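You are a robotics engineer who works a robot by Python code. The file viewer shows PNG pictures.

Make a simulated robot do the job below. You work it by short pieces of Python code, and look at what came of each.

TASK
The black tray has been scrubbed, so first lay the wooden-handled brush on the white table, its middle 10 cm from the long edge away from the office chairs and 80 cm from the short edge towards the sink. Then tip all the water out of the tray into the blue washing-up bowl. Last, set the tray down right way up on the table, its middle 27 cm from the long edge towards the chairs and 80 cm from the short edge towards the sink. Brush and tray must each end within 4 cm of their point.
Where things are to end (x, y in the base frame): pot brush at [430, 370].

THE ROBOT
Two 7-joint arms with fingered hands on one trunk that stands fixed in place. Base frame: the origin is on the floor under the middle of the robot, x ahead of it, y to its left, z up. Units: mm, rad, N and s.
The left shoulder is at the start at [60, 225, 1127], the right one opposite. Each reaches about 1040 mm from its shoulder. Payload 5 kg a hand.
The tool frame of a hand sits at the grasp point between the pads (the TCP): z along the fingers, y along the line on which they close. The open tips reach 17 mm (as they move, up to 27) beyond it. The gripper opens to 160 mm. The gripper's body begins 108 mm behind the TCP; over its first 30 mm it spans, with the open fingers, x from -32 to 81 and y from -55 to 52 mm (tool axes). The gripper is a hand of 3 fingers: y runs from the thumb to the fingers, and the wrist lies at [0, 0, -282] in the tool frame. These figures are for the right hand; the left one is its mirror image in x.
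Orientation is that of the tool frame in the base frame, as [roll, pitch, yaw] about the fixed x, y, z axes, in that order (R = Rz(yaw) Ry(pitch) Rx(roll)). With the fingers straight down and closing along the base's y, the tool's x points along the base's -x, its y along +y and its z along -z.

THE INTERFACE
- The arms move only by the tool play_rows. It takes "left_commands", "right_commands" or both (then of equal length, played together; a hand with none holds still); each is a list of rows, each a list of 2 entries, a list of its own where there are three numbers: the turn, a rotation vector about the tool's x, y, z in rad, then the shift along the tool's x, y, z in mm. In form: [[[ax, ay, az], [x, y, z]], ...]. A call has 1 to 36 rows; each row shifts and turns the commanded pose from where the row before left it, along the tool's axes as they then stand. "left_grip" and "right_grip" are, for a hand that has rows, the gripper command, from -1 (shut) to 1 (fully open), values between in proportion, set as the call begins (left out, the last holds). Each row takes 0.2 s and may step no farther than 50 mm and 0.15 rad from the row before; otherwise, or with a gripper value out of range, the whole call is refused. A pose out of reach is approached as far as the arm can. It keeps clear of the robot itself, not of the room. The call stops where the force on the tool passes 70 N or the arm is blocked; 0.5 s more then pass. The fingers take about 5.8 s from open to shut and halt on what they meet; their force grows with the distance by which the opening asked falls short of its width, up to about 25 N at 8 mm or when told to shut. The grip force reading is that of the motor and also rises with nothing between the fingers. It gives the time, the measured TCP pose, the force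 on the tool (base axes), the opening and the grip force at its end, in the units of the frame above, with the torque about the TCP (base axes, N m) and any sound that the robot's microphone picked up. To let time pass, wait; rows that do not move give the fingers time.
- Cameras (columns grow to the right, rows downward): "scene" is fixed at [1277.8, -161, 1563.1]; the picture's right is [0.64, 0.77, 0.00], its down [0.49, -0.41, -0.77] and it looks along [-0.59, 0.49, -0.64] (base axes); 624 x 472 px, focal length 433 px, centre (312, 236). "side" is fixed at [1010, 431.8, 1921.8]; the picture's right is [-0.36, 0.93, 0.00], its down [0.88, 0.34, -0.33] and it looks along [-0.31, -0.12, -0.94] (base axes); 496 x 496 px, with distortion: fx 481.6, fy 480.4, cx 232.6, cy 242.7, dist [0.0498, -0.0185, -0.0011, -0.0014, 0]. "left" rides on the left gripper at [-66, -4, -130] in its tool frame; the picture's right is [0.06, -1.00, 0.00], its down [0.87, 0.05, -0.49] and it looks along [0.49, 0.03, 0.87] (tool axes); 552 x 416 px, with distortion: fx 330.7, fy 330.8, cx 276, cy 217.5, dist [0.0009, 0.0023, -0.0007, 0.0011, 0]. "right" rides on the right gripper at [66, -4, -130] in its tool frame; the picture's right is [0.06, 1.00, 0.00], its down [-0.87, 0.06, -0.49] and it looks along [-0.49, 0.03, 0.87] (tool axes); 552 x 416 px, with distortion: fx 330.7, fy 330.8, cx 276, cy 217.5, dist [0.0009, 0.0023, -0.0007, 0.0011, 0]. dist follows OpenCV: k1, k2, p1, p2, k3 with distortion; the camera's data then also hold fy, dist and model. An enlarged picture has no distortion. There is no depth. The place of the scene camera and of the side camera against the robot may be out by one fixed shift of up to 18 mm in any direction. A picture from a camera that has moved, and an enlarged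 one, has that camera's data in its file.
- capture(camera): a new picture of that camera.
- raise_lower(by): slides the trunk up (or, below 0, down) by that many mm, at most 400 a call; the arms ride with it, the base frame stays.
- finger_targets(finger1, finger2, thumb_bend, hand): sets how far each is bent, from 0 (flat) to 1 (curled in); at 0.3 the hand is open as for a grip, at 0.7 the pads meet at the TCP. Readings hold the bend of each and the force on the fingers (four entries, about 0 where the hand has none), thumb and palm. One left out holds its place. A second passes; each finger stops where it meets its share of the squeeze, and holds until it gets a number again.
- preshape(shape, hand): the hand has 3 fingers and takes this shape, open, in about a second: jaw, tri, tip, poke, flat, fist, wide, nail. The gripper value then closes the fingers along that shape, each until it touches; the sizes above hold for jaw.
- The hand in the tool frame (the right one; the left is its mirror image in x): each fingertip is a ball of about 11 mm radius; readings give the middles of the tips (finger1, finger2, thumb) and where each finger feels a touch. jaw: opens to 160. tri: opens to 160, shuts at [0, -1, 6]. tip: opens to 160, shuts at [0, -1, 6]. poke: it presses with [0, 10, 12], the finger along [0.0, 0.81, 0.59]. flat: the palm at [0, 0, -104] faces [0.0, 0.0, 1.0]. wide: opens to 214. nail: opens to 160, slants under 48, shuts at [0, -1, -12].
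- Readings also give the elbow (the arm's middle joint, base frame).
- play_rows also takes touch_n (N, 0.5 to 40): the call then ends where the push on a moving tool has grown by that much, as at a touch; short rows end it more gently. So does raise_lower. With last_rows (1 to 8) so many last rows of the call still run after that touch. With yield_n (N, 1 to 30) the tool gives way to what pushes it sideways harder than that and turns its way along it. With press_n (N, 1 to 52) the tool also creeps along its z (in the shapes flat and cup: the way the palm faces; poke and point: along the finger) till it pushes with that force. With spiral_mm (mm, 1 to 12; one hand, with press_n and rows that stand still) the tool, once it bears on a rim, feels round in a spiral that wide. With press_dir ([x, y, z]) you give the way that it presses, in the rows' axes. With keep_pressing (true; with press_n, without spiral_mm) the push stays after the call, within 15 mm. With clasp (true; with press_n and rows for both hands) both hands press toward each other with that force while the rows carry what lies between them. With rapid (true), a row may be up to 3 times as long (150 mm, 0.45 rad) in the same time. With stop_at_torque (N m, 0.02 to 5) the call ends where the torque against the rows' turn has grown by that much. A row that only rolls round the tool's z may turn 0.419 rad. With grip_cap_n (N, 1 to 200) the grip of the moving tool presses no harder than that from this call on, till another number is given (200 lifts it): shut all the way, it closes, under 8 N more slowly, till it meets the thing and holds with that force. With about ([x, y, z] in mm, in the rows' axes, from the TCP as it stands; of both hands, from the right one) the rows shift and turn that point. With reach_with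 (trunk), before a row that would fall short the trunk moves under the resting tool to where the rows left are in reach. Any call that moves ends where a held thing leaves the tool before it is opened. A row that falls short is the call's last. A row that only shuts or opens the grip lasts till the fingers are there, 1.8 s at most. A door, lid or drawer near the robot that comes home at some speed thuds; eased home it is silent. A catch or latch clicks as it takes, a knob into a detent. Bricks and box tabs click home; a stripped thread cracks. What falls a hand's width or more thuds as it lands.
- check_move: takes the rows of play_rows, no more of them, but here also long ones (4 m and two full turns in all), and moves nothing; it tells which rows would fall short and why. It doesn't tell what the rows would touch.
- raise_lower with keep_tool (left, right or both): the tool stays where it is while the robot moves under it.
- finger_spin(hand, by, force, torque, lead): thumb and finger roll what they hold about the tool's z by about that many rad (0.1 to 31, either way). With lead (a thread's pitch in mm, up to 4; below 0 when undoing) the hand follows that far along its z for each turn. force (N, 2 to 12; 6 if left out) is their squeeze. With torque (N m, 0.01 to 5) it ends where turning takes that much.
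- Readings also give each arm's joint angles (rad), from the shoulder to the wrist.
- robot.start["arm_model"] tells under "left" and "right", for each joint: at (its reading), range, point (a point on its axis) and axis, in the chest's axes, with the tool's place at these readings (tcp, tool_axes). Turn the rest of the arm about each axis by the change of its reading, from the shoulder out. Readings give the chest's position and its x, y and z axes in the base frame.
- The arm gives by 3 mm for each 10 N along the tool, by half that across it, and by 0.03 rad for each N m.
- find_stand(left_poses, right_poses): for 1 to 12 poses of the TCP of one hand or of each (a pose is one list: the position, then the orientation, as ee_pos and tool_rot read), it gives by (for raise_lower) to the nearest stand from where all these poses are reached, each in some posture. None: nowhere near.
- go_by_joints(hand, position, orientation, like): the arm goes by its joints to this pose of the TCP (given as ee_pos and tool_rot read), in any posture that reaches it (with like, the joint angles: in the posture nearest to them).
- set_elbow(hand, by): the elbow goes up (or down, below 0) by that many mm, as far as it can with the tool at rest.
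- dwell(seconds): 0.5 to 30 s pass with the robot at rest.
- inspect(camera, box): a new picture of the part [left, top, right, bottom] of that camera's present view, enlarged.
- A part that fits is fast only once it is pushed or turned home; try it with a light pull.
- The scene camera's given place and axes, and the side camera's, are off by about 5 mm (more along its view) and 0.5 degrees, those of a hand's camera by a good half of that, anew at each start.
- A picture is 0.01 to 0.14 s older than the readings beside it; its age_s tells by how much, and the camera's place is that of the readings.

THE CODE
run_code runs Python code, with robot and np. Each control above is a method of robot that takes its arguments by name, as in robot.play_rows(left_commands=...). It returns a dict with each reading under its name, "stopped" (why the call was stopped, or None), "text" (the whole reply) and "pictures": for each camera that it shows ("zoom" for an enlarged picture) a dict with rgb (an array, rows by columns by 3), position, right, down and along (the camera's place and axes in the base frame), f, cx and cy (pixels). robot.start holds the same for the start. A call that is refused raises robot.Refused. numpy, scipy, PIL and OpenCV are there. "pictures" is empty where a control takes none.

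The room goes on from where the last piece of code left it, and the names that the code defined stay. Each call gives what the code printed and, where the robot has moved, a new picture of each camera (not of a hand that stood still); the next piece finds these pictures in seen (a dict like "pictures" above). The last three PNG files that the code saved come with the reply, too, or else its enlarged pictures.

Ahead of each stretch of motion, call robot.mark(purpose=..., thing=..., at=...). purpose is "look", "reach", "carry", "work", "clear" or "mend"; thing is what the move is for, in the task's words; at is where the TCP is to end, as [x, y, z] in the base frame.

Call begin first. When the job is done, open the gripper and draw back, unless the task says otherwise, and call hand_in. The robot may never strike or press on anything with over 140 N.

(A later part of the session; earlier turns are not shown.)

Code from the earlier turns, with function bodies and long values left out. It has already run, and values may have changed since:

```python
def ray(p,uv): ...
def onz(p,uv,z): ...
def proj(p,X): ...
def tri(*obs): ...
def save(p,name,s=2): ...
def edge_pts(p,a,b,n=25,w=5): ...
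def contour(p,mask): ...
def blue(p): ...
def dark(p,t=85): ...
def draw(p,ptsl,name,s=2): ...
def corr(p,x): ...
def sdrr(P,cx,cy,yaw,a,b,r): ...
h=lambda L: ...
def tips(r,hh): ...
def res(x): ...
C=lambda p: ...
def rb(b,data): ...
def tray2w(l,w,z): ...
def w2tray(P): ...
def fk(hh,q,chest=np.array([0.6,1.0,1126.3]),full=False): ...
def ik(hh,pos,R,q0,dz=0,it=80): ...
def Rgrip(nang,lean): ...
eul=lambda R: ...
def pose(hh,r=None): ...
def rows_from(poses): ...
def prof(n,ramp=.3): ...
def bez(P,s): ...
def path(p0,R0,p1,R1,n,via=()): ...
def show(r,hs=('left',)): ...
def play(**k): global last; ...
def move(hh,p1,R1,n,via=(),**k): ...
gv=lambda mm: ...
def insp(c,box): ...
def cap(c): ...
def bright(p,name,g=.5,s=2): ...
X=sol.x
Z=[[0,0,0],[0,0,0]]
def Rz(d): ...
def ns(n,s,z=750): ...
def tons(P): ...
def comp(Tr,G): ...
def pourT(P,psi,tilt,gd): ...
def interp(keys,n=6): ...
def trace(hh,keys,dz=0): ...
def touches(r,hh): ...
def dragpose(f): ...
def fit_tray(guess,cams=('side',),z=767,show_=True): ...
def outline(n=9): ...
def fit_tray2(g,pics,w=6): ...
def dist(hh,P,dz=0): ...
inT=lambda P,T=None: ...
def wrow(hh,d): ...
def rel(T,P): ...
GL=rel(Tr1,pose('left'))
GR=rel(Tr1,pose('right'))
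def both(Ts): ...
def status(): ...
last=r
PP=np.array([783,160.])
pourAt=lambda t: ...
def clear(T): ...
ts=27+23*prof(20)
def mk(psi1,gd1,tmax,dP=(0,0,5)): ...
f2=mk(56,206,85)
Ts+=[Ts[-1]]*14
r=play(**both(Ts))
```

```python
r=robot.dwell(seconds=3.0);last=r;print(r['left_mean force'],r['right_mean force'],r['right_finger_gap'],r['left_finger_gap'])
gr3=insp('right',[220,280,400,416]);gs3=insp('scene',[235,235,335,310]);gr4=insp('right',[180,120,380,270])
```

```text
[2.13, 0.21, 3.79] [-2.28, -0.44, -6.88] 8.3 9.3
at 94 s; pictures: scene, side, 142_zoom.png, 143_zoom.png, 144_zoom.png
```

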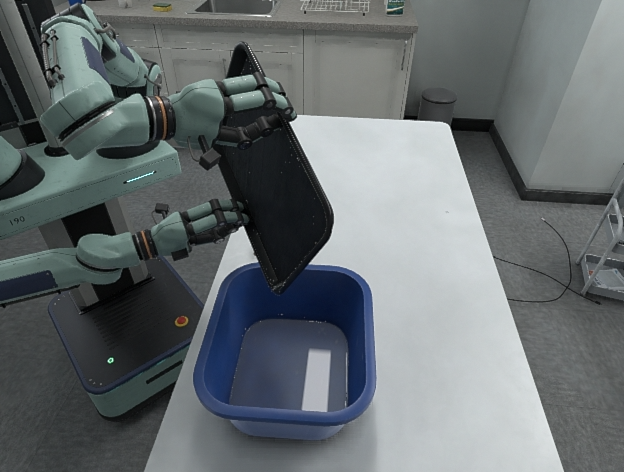

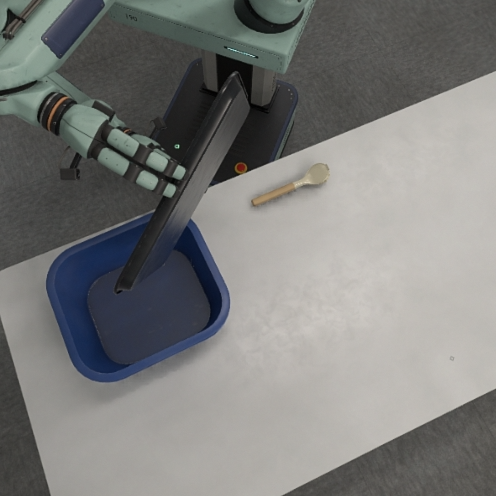

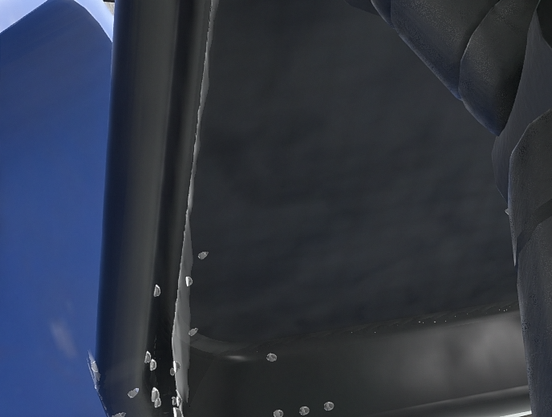

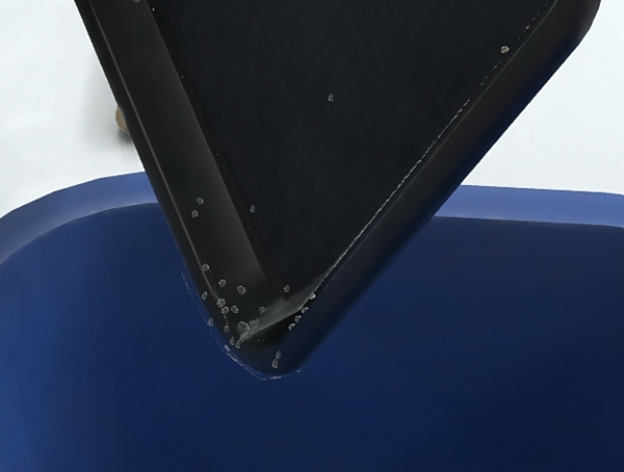

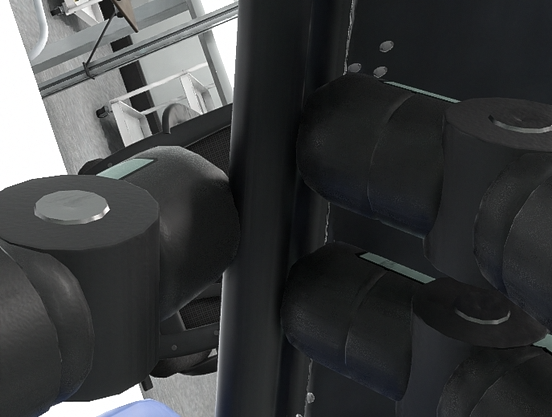

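```python
last=robot.dwell(seconds=4.0)
fall=lambda t:f2(t) if t>=50 else pourAt(t)
Ta=[fall(t) for t in 80-70*prof(30)]
Tr2=(ns(770,106),Rz(45))
Tb=path(*Ta[-1],Tr2[0]+[0,0,10],Tr2[1],24,via=[ns(740,70,965),ns(765,112,900)])
print([(dist('left',comp(t,GL)),dist('right',comp(t,GR)),*clear(t)) for t in Tb[::2]])
c=robot.check_move(**both(Ta[::2]+Tb[2::2]+[Tr2]))['text'];print(c)
if c.startswith('every'):
    robot.mark(purpose='carry',thing='black tray',at=comp(Tr2,GL)[0].round(0).tolist())
    r=play(**both(Ta));Tcur=Ta[-1];show(r,('left','right'));status()
    gs1=insp('scene',[190,120,470,332]);gr5=insp('right',[180,120,380,270])
```

```text
[(728, 650, 29, 142), (726, 648, 28, 142), (719, 643, 27, 140), (709, 639, 25, 136), (702, 641, 28, 132), (697, 650, 57, 126), (697, 665, 102, 118), (700, 685, 148, 102), (707, 706, 187, 70), (715, 723, 210, 33), (722, 735, 220, 13), (727, 742, 220, 16), (729, 744, 220, 17)]
every row is in reach
left fingertips at the last pose, as now bent (base frame): [[587.0, 730.0, 762.0], [566.0, 751.0, 764.0], [555.0, 719.0, 767.0]]
right fingertips at the last pose, as now bent (base frame): [[372.0, 529.0, 771.0], [393.0, 507.0, 771.0], [363.0, 498.0, 767.0]]
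t 105.6 stopped None chest [0.8, 1.1, 1125.8]
left {'ee_pos': [714.2, 491.2, 997.9], 'tool_rot': [3.049, -0.119, 2.737], 'force': [0.0, -0.9, -1.2], 'wrist_torque': [-0.13, 0.05, 0.07], 'finger_gap': 9.3, 'grip_force': 20.0, 'shape': 'jaw', 'bend': [0.68, 0.68, 0.67], 'finger forces': [9.5, 9.4, 0.1, 0.1, 20.7, 0.0], 'fingertips': [[-14.4, 14.5, 7.3], [14.7, 15.4, 6.4], [-0.1, -14.7, 3.8]], 'touch': [[-15.3, 6.7, 4.2], [14.4, 6.6, 4.0], [0.2, -8.3, 9.1]], 'joint angles': [0.176, 0.899, -0.162, 0.787, -0.874, 1.691, 0.435], 'elbow': [391.5, 362.9, 1308.7]}
right {'ee_pos': [615.8, 217.8, 961.9], 'tool_rot': [2.783, -0.11, 2.743], 'force': [0.5, 1.3, -1.9], 'wrist_torque': [0.06, -0.02, -0.04], 'finger_gap': 8.5, 'grip_force': 20.0, 'shape': 'jaw', 'bend': [0.69, 0.69, 0.67], 'finger forces': [8.8, 8.0, 0.0, 0.0, 16.1, 0.1], 'fingertips': [[15.4, 11.3, 5.5], [-15.3, 12.0, 6.6], [-0.1, -15.8, 4.1]], 'touch': [[14.9, 5.0, 8.0], [-15.1, 4.4, 8.2], [-0.1, -8.4, 6.4]], 'joint angles': [-0.431, 1.018, 0.257, 1.302, -0.557, 0.946, -0.641], 'elbow': [384.8, -137.4, 1350.7]}
{"left joints allow a turn about the tool's z of": [3.491, -3.665], "right joints allow a turn about the tool's z of": [4.887, -2.618]}
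left err [0.3 0.6 0.1] [ 0.04 -0.19  0.07]
right err [-0.3  0.6  2.8] [-0.08 -0.32  0.02]
at 106 s; pictures: scene, right, left, side, 149_zoom.png, 150_zoom.png
```

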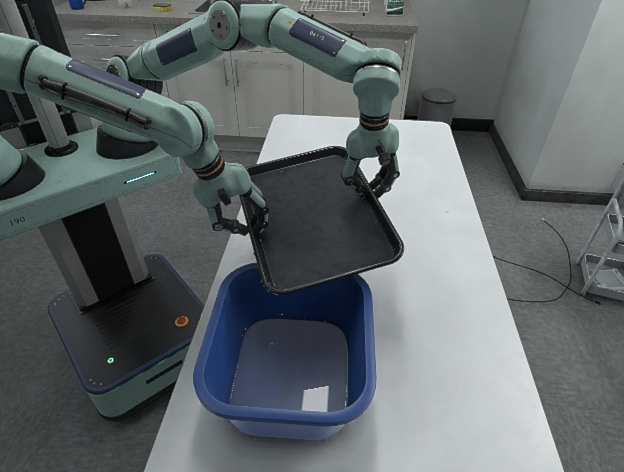

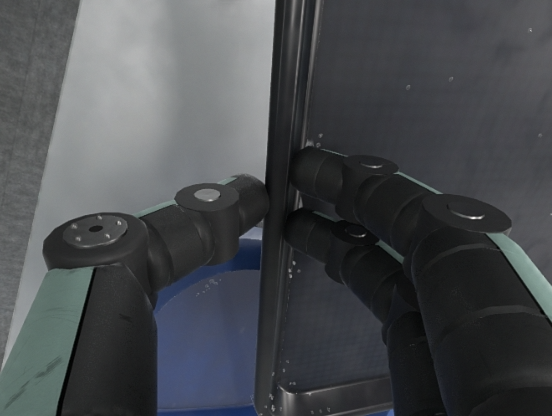

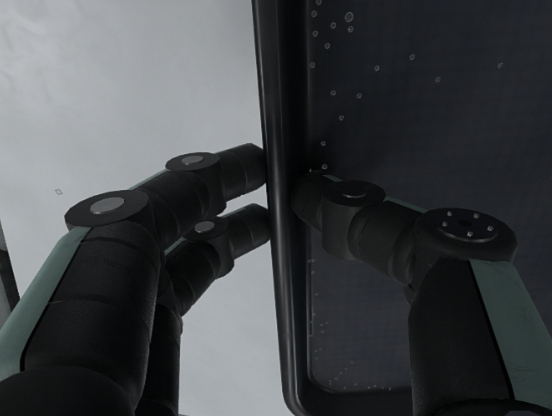

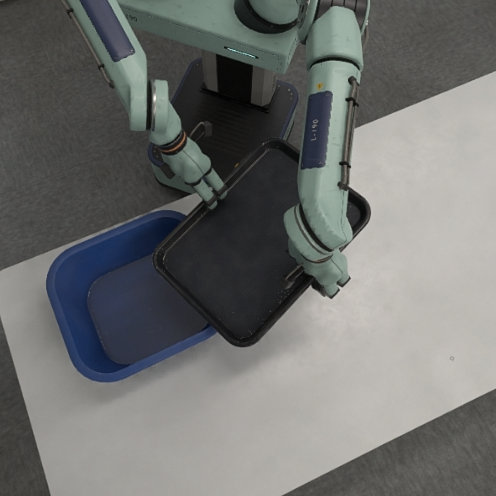

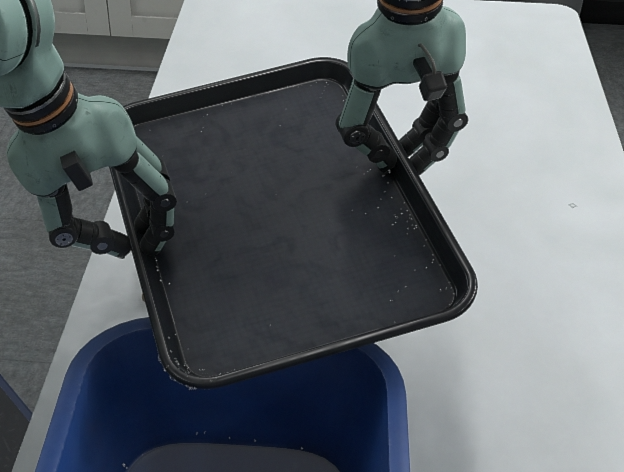

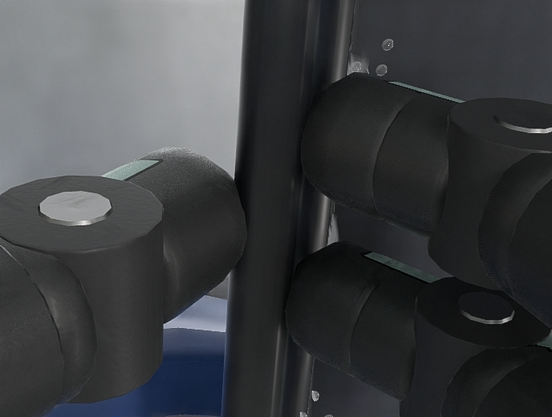

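```python
Tr2=(ns(769,110),Rz(45))
Tb=path(*Ta[-1],Tr2[0]+[0,0,8],Tr2[1],25,via=[ns(740,70,970),ns(767,120,905)])
print(min(clear(t)[0] for t in Tb),min(clear(t)[1] for t in Tb))
r=play(**both(Tb));Tcur=Tb[-1];show(r,('left','right'));status()
if r['stopped'] is None:
    Ts=[(Tcur[0]-[0,0,d],Tcur[1]) for d in(0,2,4,5.5,7,8,9,9,9)]
    r=play(**both(Ts));Tcur=Ts[-1];show(r,('left','right'));status()
gs1=insp('scene',[245,150,415,278])
```

```text
26 17
t 110.8 stopped None chest [0.7, 1.5, 1125.8]
left {'ee_pos': [563.6, 732.7, 778.4], 'tool_rot': [-3.099, -0.006, 2.354], 'force': [-1.9, -0.8, -0.7], 'wrist_torque': [-0.12, 0.16, -0.04], 'finger_gap': 9.2, 'grip_force': 19.7, 'shape': 'jaw', 'bend': [0.68, 0.68, 0.67], 'finger forces': [9.0, 9.9, 0.1, 0.0, 21.0, 0.0], 'fingertips': [[-15.1, 14.5, 6.2], [14.5, 13.7, 6.8], [-1.2, -15.9, 4.0]], 'touch': [[-15.0, 7.4, 3.8], [15.1, 7.1, 3.9], [0.2, -9.4, 9.4]], 'joint angles': [0.764, 1.051, -0.037, 0.775, -0.618, 1.321, -0.274], 'elbow': [325.2, 524.0, 1193.4]}
right {'ee_pos': [370.3, 510.6, 784.4], 'tool_rot': [2.917, 0.0, 2.365], 'force': [0.5, 1.3, -2.1], 'wrist_torque': [-0.02, -0.02, -0.07], 'finger_gap': 7.8, 'grip_force': 20.2, 'shape': 'jaw', 'bend': [0.69, 0.69, 0.67], 'finger forces': [10.1, 7.9, 0.0, 0.0, 16.8, 0.0], 'fingertips': [[15.2, 12.4, 5.7], [-15.3, 12.0, 6.6], [-0.1, -15.8, 4.1]], 'touch': [[15.1, 5.2, 7.8], [-14.8, 4.7, 8.3], [0.0, -7.7, 7.0]], 'joint angles': [-1.171, 1.702, -0.007, 0.609, -0.565, 1.126, 0.208], 'elbow': [213.7, 146.5, 1164.2]}
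{"left joints allow a turn about the tool's z of": [2.793, -2.443], "right joints allow a turn about the tool's z of": [2.793, -3.316]}
left err [ 1.8 -1.2 -0.1] [-0.06 -0.17  0.12]
right err [-0.5 -1.1  3.2] [-0.05 -0.4   0.29]
t 112.6 stopped None chest [0.7, 1.3, 1125.8]
left {'ee_pos': [563.1, 732.1, 771.2], 'tool_rot': [-3.104, -0.007, 2.354], 'force': [0.8, 0.6, -1.0], 'mean force': [0.33, 0.65, -1.08], 'wrist_torque': [-0.14, 0.07, 0.04], 'finger_gap': 9.2, 'grip_force': 19.7, 'shape': 'jaw', 'bend': [0.68, 0.68, 0.67], 'finger forces': [9.5, 10.2, 0.0, 0.0, 20.2, 0.0], 'fingertips': [[-15.1, 14.5, 6.2], [14.5, 13.7, 6.8], [0.3, -15.1, 4.1]], 'touch': [[-15.1, 6.0, 3.2], [14.6, 6.5, 4.0], [-0.8, -7.0, 8.8]], 'joint angles': [0.768, 1.065, -0.037, 0.771, -0.613, 1.306, -0.271], 'elbow': [326.0, 523.5, 1190.2]}
right {'ee_pos': [371.0, 510.7, 774.2], 'tool_rot': [2.917, 0.002, 2.365], 'force': [-1.2, 0.0, -0.2], 'mean force': [-0.27, -1.11, 0.02], 'wrist_torque': [-0.01, -0.04, -0.04], 'finger_gap': 7.8, 'grip_force': 19.8, 'shape': 'jaw', 'bend': [0.69, 0.69, 0.67], 'finger forces': [9.3, 8.5, 0.0, 0.1, 18.3, 0.0], 'fingertips': [[15.2, 12.4, 5.7], [-15.3, 12.0, 6.6], [-0.1, -15.8, 4.1]], 'touch': [[13.8, 4.8, 8.0], [-15.2, 4.5, 8.1], [0.3, -7.4, 5.9]], 'joint angles': [-1.168, 1.724, -0.007, 0.588, -0.564, 1.124, 0.204], 'elbow': [213.4, 148.1, 1154.7]}
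{"left joints allow a turn about the tool's z of": [2.793, -2.793], "right joints allow a turn about the tool's z of": [2.967, -3.316]}
left err [ 1.  -1.2  1.7] [-0.   -0.46  0.11]
right err [ 0.  -1.5  2. ] [-0.17 -0.4   0.29]
at 113 s; pictures: scene, right, left, side, 154_zoom.png
```

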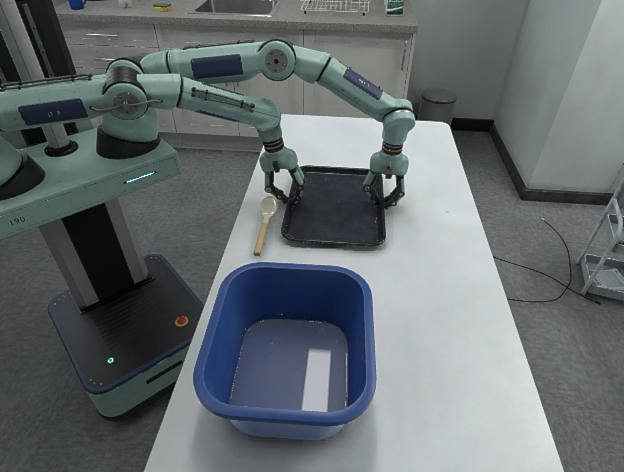

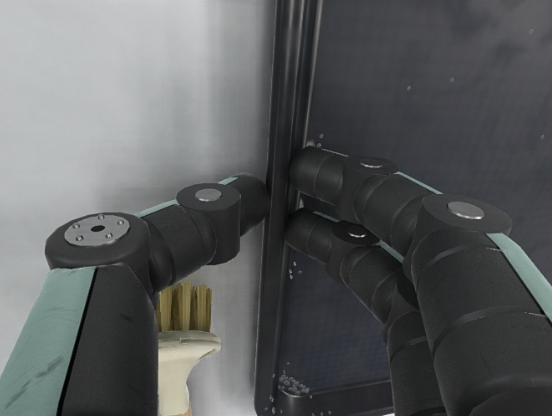

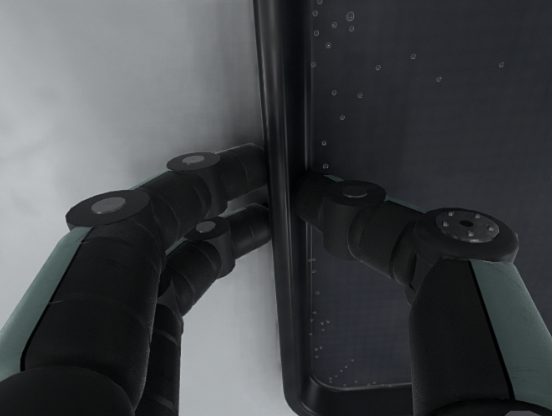

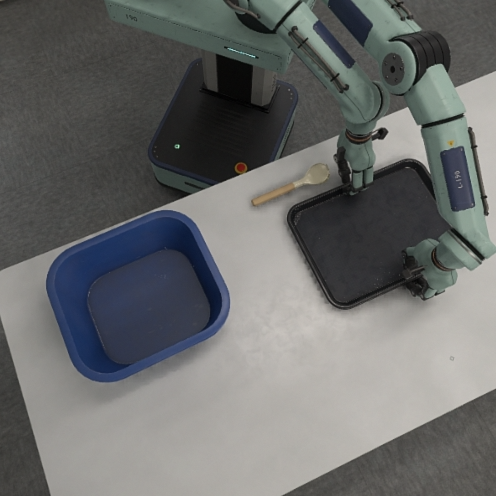

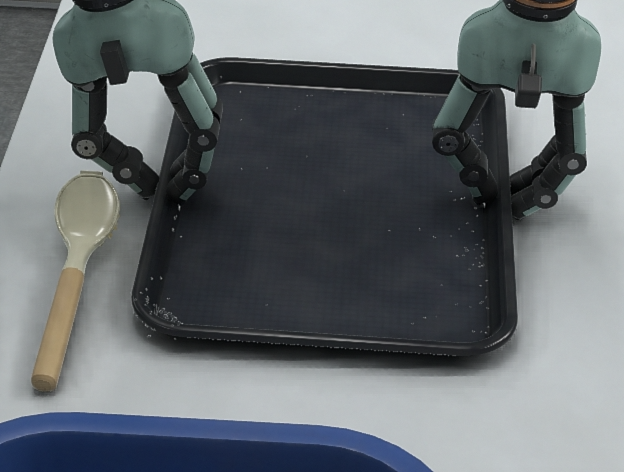

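```python
robot.mark(purpose='clear',thing='black tray',at=pose('left')[0].round(0).tolist())
r=play(left_commands=[Z],right_commands=[Z],left_grip=gv(22),right_grip=gv(20));show(r,('left','right'))
u1=robot.inspect(camera='side',box=[270,130,480,340])['pictures']['zoom'];u1['cam']='side';u2=insp('scene',[245,150,395,263])
g=fit_tray2([*Tr2[0][:2],45],[u1,u2]);Tr2=(np.r_[g[:2],750],Rz(g[2]))
Gd=(np.array([-145.5,124,23.5]),Rgrip(0,-8));hl=comp(Tr2,Gd)
pl,Rl=pose('left');pr,Rr=pose('right')
PL=path(pl,Rl,hl[0]+[0,0,6],hl[1],22,via=[pl+[0,0,190],hl[0]+[0,0,130]])
prE=np.array([500,40,1050.])
PR=path(pr,Rr,prE,Rgrip(75,0),18,via=[pr+[0,0,170],(470,300,930)]);PR+=[PR[-1]]*4
rl,rr=rows_from(PL),rows_from(PR)
print(robot.check_move(left_commands=rl,right_commands=rr)['text'])
print([tons(p).round(0) for p,_ in PR[:12]]);print([tons(p).round(0) for p,_ in PL[-8:]]);print(max(np.linalg.norm(a[1]) for a in rr))
```

```text
t 115.0 stopped None chest [0.6, 1.2, 1125.8]
left {'ee_pos': [563.6, 732.0, 771.6], 'tool_rot': [-3.104, -0.007, 2.354], 'force': [-0.3, 0.0, 1.6], 'mean force': [-0.26, 0.15, 0.55], 'wrist_torque': [0.0, -0.04, 0.01], 'finger_gap': 21.9, 'grip_force': 0.1, 'shape': 'jaw', 'bend': [0.65, 0.64, 0.64], 'finger forces': [0.0, 0.0, 0.0, 0.1, 1.4, 0.0], 'fingertips': [[-15.0, 21.3, 6.3], [14.7, 20.4, 7.0], [0.1, -24.4, 5.4]], 'touch': [None, None, [-5.5, -27.7, 19.2]], 'joint angles': [0.768, 1.065, -0.037, 0.766, -0.614, 1.309, -0.271], 'elbow': [324.7, 522.7, 1187.2]}
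right {'ee_pos': [371.6, 511.8, 775.0], 'tool_rot': [2.921, 0.0, 2.365], 'force': [-0.3, 1.1, 0.3], 'mean force': [-0.14, 0.14, -0.44], 'wrist_torque': [-0.01, 0.01, 0.01], 'finger_gap': 21.3, 'grip_force': 0.0, 'shape': 'jaw', 'bend': [0.65, 0.65, 0.64], 'finger forces': [0.0, 0.0, 0.0, 0.1, 0.0, 0.1], 'fingertips': [[14.6, 20.6, 5.8], [-14.8, 20.1, 5.8], [0.1, -21.3, 3.6]], 'joint angles': [-1.168, 1.724, -0.007, 0.586, -0.564, 1.127, 0.202], 'elbow': [213.4, 148.1, 1154.7]}
{"left joints allow a turn about the tool's z of": [2.793, -2.443], "right joints allow a turn about the tool's z of": [2.793, -3.316]}
tray [467.764 621.341  44.865] ns [770.117 108.596] {(0, -1, 0): (0.3, 12), (0, 0, -1): (0.1, 9), (0, 1, 0): (0.3, 8), (1, -1, 0): (-0.5, 13), (1, 0, 1): (0.2, 9), (1, 1, 0): (-0.3, 14)}
every row is in reach
left fingertips at the last pose, as now bent (base frame): [[302.0, 612.0, 773.0], [281.0, 633.0, 773.0], [259.0, 590.0, 769.0]]
right fingertips at the last pose, as now bent (base frame): [[486.0, 63.0, 1042.0], [515.0, 54.0, 1043.0], [489.0, 18.0, 1044.0]]
[array([625.,  99., 775.]), array([625.,  99., 779.]), array([624.,  98., 793.]), array([623.,  94., 818.]), array([617.,  79., 850.]), array([606.,  53., 881.]), array([591.,  19., 905.]), array([574., -17., 923.]), array([555., -54., 938.]), array([536., -91., 952.]), array([ 515., -128.,  964.]), array([ 494., -164.,  977.])]
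[array([684., 210., 866.]), array([663., 218., 852.]), array([646., 225., 835.]), array([634., 229., 817.]), array([628., 232., 800.]), array([625., 233., 788.]), array([625., 233., 781.]), array([625., 233., 780.])]
44.013456217983126
at 115 s; pictures: scene, right, left, side, 157_zoom.png, 158_zoom.png
```

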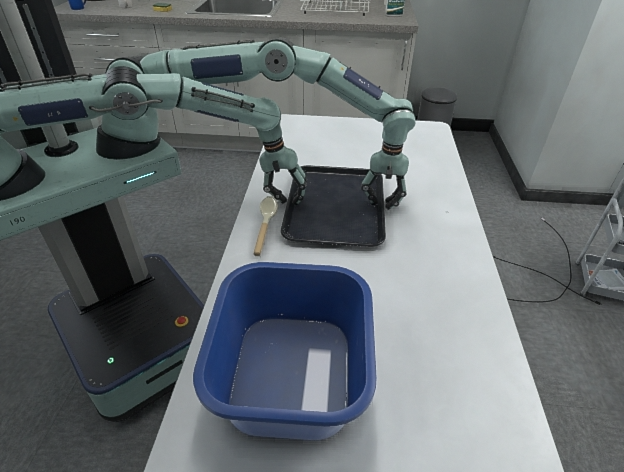

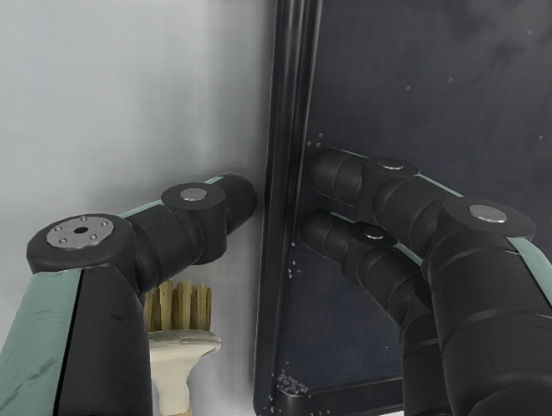

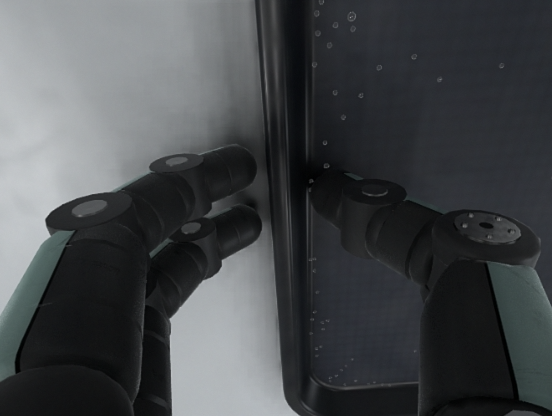

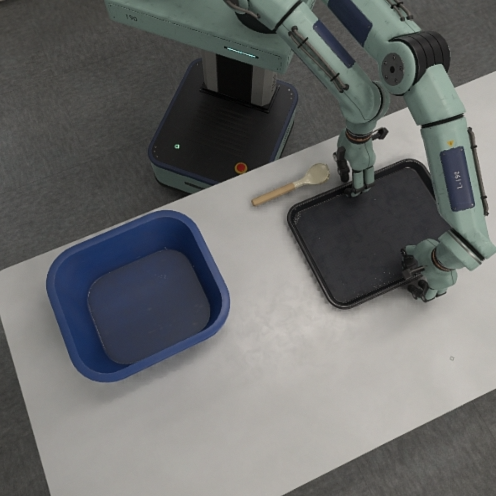

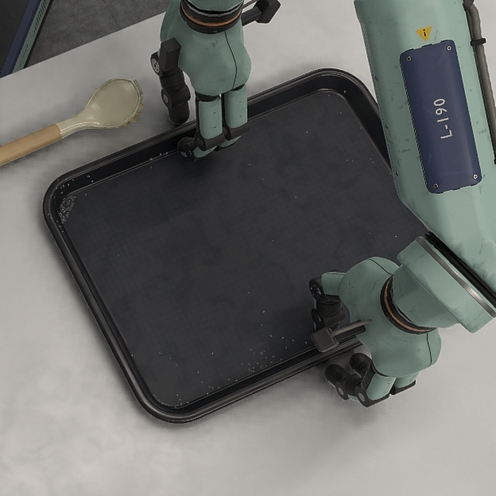

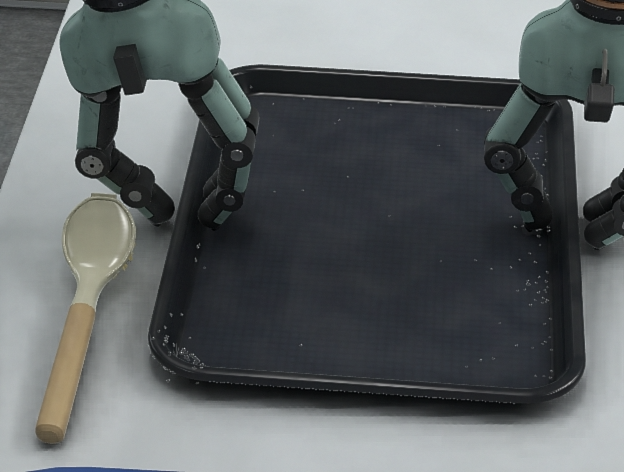

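```python
PR=path(pr,Rr,prE,Rgrip(75,0),19,via=[pr+[0,0,190],(470,300,930)]);PR+=[PR[-1]]*3;rr=rows_from(PR)
c=robot.check_move(left_commands=rl,right_commands=rr)['text'];print(c.split('\n')[0])
if c.startswith('every'):
    robot.mark(purpose='reach',thing='black tray',at=hl[0].round(0).tolist())
    r=play(left_commands=rl,right_commands=rr,left_grip=gv(32),right_grip=1);show(r,('left','right'))
    print(inT(pose('left')[0],Tr2),[inT(t,Tr2) for t in tips(r,'left')])
```

```text
every row is in reach
t 119.7 stopped None chest [0.8, 1.2, 1125.8]
left {'ee_pos': [275.2, 607.8, 778.3], 'tool_rot': [3.005, 0.003, 2.351], 'force': [-0.3, 0.7, 0.3], 'wrist_torque': [0.01, 0.0, -0.02], 'finger_gap': 30.1, 'grip_force': 0.0, 'shape': 'jaw', 'bend': [0.62, 0.62, 0.62], 'finger forces': [0.1, 0.0, 0.0, 0.1, 0.0, 0.1], 'fingertips': [[-14.6, 25.5, 7.4], [15.1, 25.9, 6.3], [-0.4, -27.6, 5.2]], 'joint angles': [0.901, 0.435, -0.218, 2.22, -0.445, 0.07, 0.087], 'elbow': [180.1, 500.7, 1396.2]}
right {'ee_pos': [496.6, 38.0, 1050.3], 'tool_rot': [-3.141, 0.002, 2.874], 'force': [0.0, -0.5, 0.5], 'wrist_torque': [-0.02, 0.01, -0.04], 'finger_gap': 159.7, 'grip_force': 0.0, 'shape': 'jaw', 'bend': [0.3, 0.3, 0.3], 'finger forces': [0.0, 0.0, 0.0, 0.0, 0.1, 0.1], 'fingertips': [[14.4, 90.4, 5.7], [-15.0, 91.6, 5.7], [-0.2, -92.2, 5.8]], 'joint angles': [-0.599, 0.585, 0.042, 1.733, -0.696, 1.253, -0.808], 'elbow': [271.4, -196.8, 1469.5]}
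{"left joints allow a turn about the tool's z of": [3.84, -4.887], "right joints allow a turn about the tool's z of": [6.109, -2.443]}
[-146.   126.2   28.3] [array([-119.8,  111.6,   24.5]), array([-119.5,  141.3,   25.5]), array([-172.7,  125.9,   19.4])]
at 120 s; pictures: scene, right, left, side
```

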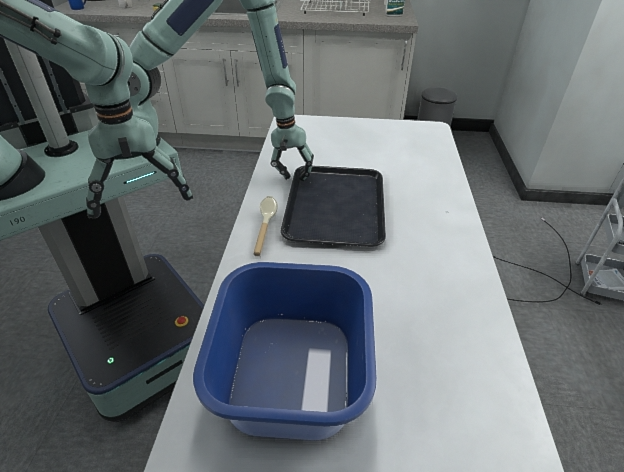

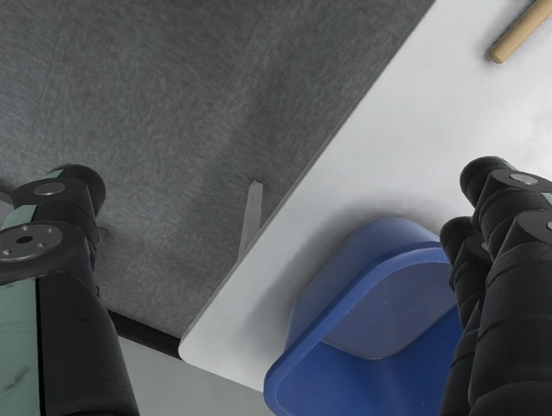

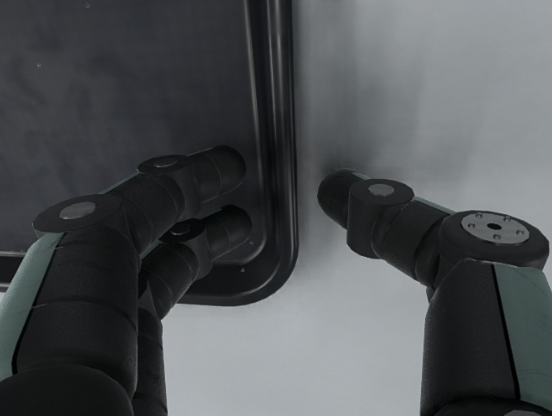

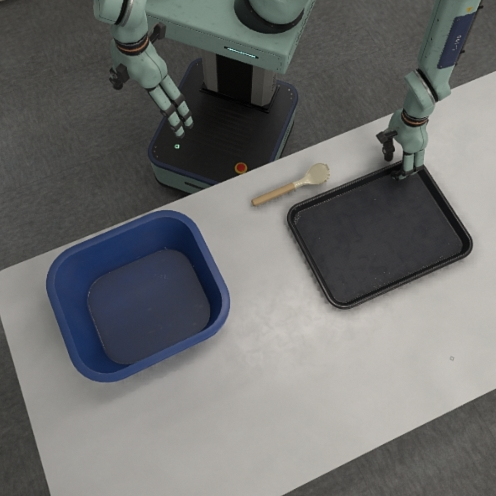

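```python
r=play(left_commands=[wrow('left',[0,0,-2.5]),wrow('left',[0,0,-2]),Z,Z,Z,Z,Z,Z],left_grip=-1,grip_cap_n=20);show(r)
tgt=ns(950.5,-43);d=tgt-Tr2[0];pl,Rl=pose('left')
rows=rows_from(path(pl,Rl,pl+d+[0,0,0.5],Rl,16))
c=robot.check_move(left_commands=rows)['text'];print(c.split('\n')[0],tgt)
if c.startswith('every') and r['left_grip_force']>12:
    robot.mark(purpose='carry',thing='black tray',at=(pl+d).round(0).tolist())
    r=play(left_commands=rows);show(r)
    u1=insp('side',[250,200,480,430]);u2=insp('scene',[300,165,480,300])
    g=fit_tray2([*tgt[:2],45],[u1,u2],w=10)
```

```text
t 121.3 stopped None chest [0.6, 1.2, 1125.8]
left {'ee_pos': [276.0, 607.5, 772.7], 'tool_rot': [3.004, 0.0, 2.351], 'force': [-0.8, 0.4, -0.4], 'mean force': [-0.28, -0.03, -0.08], 'wrist_torque': [0.03, -0.04, -0.04], 'finger_gap': 8.6, 'grip_force': 19.5, 'shape': 'jaw', 'bend': [0.69, 0.68, 0.67], 'finger forces': [7.6, 9.0, 0.0, 0.0, 17.4, 0.0], 'fingertips': [[-15.5, 14.0, 5.7], [14.8, 13.5, 6.2], [0.5, -16.1, 4.3]], 'touch': [[-15.5, 5.2, 7.6], [14.9, 6.4, 9.4], [-0.1, -7.3, 5.6]], 'joint angles': [0.899, 0.449, -0.225, 2.217, -0.442, 0.054, 0.091], 'elbow': [181.8, 501.5, 1393.8]}
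{"left joints allow a turn about the tool's z of": [4.014, -4.887]}
every row is in reach [702.514 641.702 750.   ]
t 125.4 stopped None chest [-0.1, 1.2, 1125.8]
left {'ee_pos': [511.4, 628.3, 775.4], 'tool_rot': [3.004, 0.002, 2.351], 'force': [0.6, -0.1, -0.9], 'wrist_torque': [0.03, -0.04, 0.01], 'finger_gap': 9.3, 'grip_force': 19.8, 'shape': 'jaw', 'bend': [0.69, 0.68, 0.67], 'finger forces': [8.5, 8.7, 0.0, 0.1, 17.7, 0.0], 'fingertips': [[-15.5, 14.0, 5.7], [14.8, 13.5, 6.2], [0.5, -16.1, 4.3]], 'touch': [[-14.9, 5.5, 8.2], [14.2, 5.8, 8.6], [-0.4, -7.1, 6.2]], 'joint angles': [0.597, 0.709, -0.19, 1.648, -0.459, 0.508, 0.188], 'elbow': [294.8, 481.4, 1333.8]}
{"left joints allow a turn about the tool's z of": [3.665, -4.189]}
tray [704.571 644.289  45.184] ns [953.792 -42.625] {(0, -1, 0): (0.2, 15), (0, 0, -1): (-8.1, 9), (0, 0, 1): (-0.7, 9), (0, 1, 0): (0.5, 18), (1, -1, 0): (-0.3, 12), (1, 0, 1): (1.2, 8), (1, 1, 0): (-0.5, 18)}
at 125 s; pictures: scene, left, side, 167_zoom.png, 168_zoom.png
```

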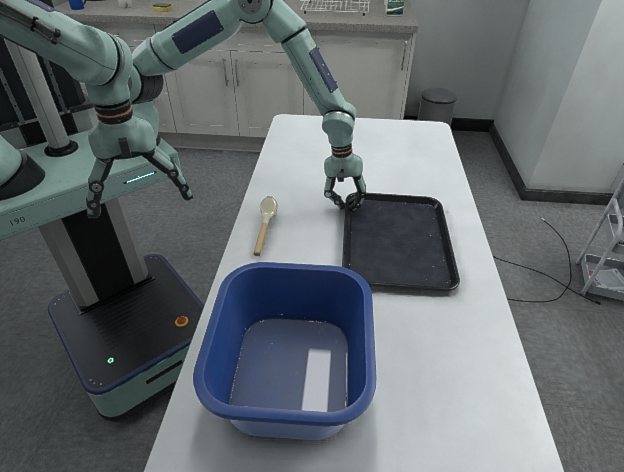

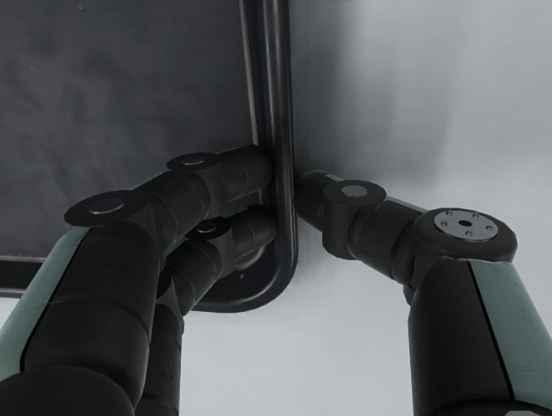

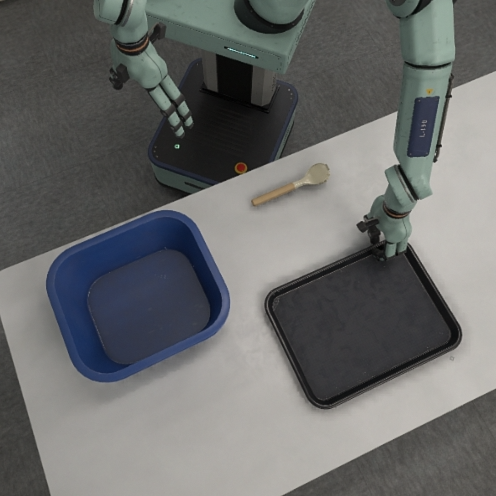

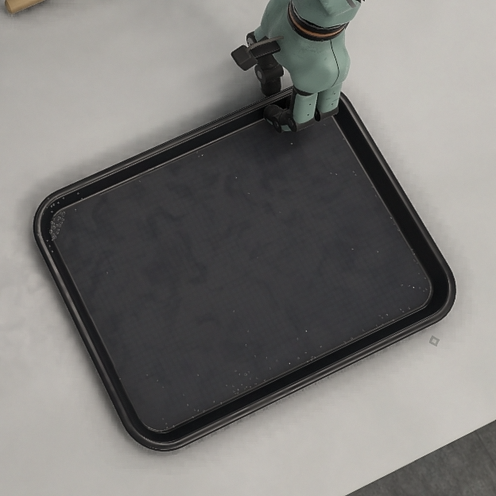

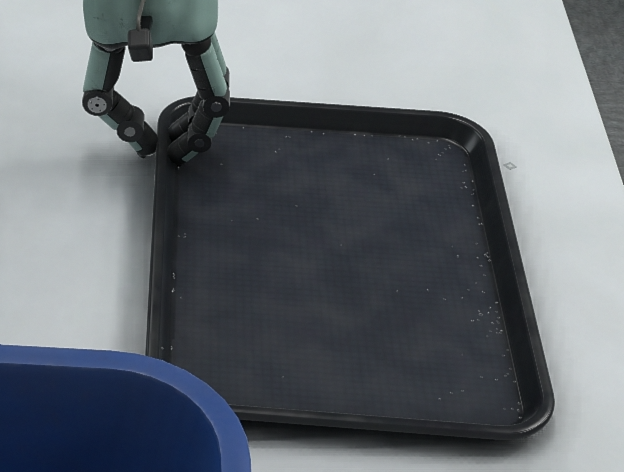

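```python
plE=np.array([400,550,1030.])
robot.mark(purpose='clear',thing='black tray',at=plE.tolist())
r=play(left_commands=[wrow('left',[0,0,-1.5]),Z,Z,Z],left_grip=gv(28))
pl,Rl=pose('left')
r=play(left_commands=rows_from(path(pl,Rl,plE,Rgrip(55,0),22,via=[pl+[0,0,170]]))+[Z]*3,left_grip=1);show(r,('left','right'))
u1=insp('side',[250,200,480,430]);u2=insp('scene',[300,165,480,300])
g=fit_tray2(g,[u1,u2],w=5);q=tons(np.r_[g[:2],0]);print('from chairs edge',X[30]-q[0],'from sink edge',757.5-q[1])
b1=insp('side',[240,135,340,235]);b2=insp('scene',[220,185,320,260]);b3=insp('side',[20,180,260,420])
```

```text
t 131.7 stopped None chest [-0.3, 1.1, 1125.8]
left {'ee_pos': [399.3, 551.4, 1028.4], 'tool_rot': [3.138, 0.005, 2.529], 'force': [1.0, -0.5, 0.0], 'mean force': [0.3, -0.28, -0.29], 'wrist_torque': [0.0, 0.0, 0.02], 'finger_gap': 160.2, 'grip_force': 0.1, 'shape': 'jaw', 'bend': [0.3, 0.3, 0.3], 'finger forces': [0.0, 0.1, 0.1, 0.1, 0.0, 0.0], 'fingertips': [[-15.1, 90.6, 5.7], [15.3, 89.9, 6.9], [0.1, -92.4, 5.4]], 'joint angles': [0.396, 0.103, -0.246, 1.901, -0.613, 1.11, 0.176], 'elbow': [129.9, 394.0, 1485.1]}
right {'ee_pos': [496.3, 37.9, 1050.4], 'tool_rot': [-3.141, 0.002, 2.874], 'force': [-0.4, -0.6, -0.5], 'mean force': [0.21, 0.15, 0.17], 'wrist_torque': [-0.02, 0.03, 0.01], 'finger_gap': 159.7, 'grip_force': 0.1, 'shape': 'jaw', 'bend': [0.3, 0.3, 0.3], 'finger forces': [0.0, 0.1, 0.0, 0.0, 0.0, 0.0], 'fingertips': [[14.4, 90.4, 5.7], [-15.0, 91.6, 5.7], [-0.2, -92.2, 5.8]], 'joint angles': [-0.599, 0.585, 0.042, 1.733, -0.696, 1.253, -0.808], 'elbow': [269.1, -198.7, 1471.8]}
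{"left joints allow a turn about the tool's z of": [3.142, -2.793]}
tray [704.373 643.311  45.368] ns [952.961 -43.178] {(0, -1, 0): (-0.0, 18), (0, 0, -1): (-0.5, 9), (0, 0, 1): (-0.5, 9), (0, 1, 0): (0.5, 18), (1, -1, 0): (-0.0, 17), (1, 0, 1): (-0.0, 9), (1, 1, 0): (-0.5, 18)}
from chairs edge 268.20824592367546 from sink edge 800.6778891562967
at 132 s; pictures: scene, left, side, 174_zoom.png, 175_zoom.png, 176_zoom.png
```

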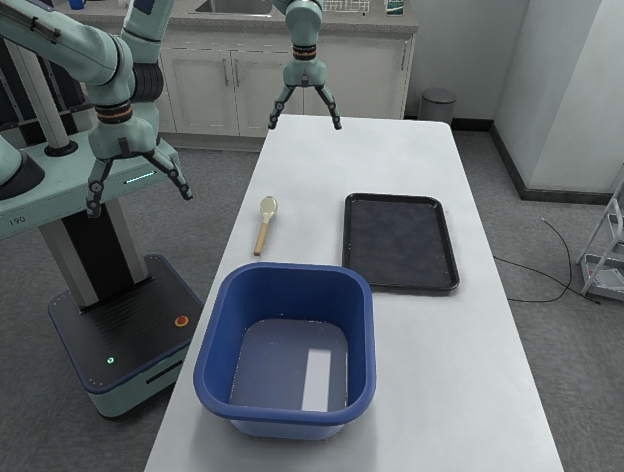

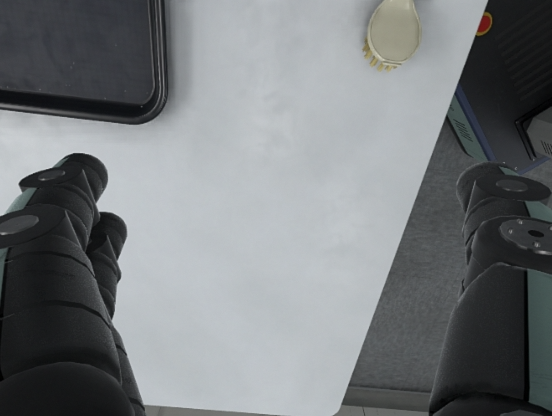

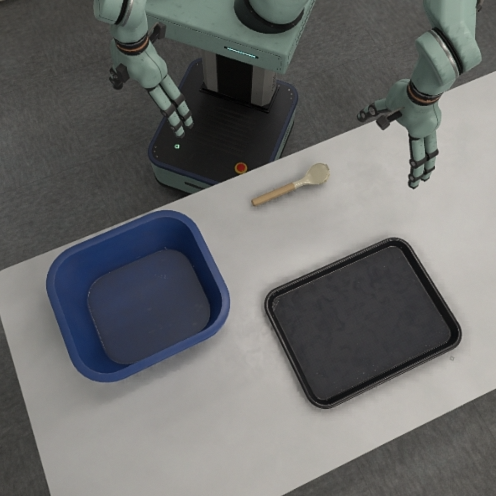

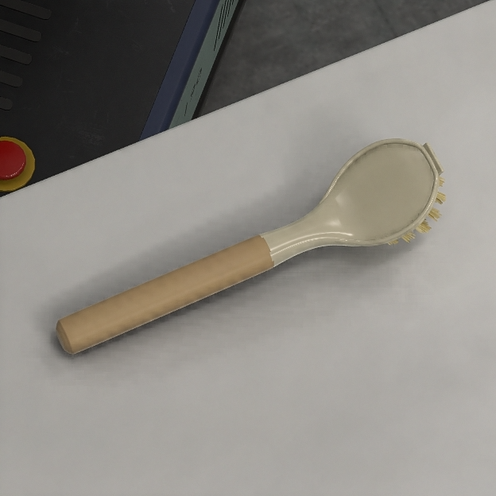

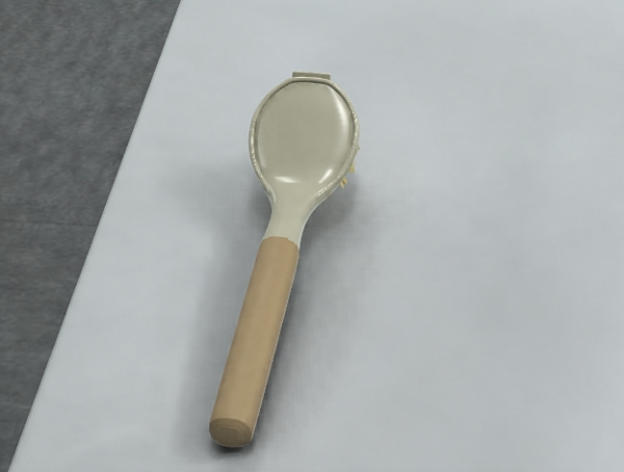

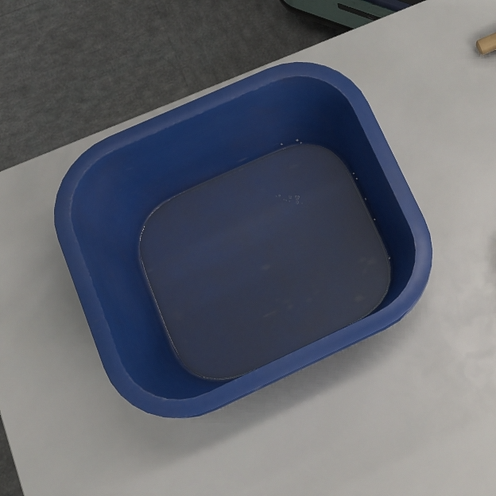

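```python
e1=tri((C(b1),(60,338)),(C(b2),(230,435)));e2=tri((C(b1),(434,158)),(C(b2),(312,73)))
m=(e1[0]+e2[0])/2;print(e1,e2,m,np.linalg.norm(m[:2]-[430,370]),tons(m)[0]-X[29],757.5-tons(m)[1])
```

```text
(array([510.8, 289.3, 759.4]), [0.5, 0.5]) (array([361. , 443.5, 804.2]), [0.1, 0.1]) [435.9 366.4 781.8] 6.911584478250981 96.88741226253916 806.644145
at 132 s; pictures: none, as the robot has not moved
```

Request:
hand_in()

```text
Handed in.
```

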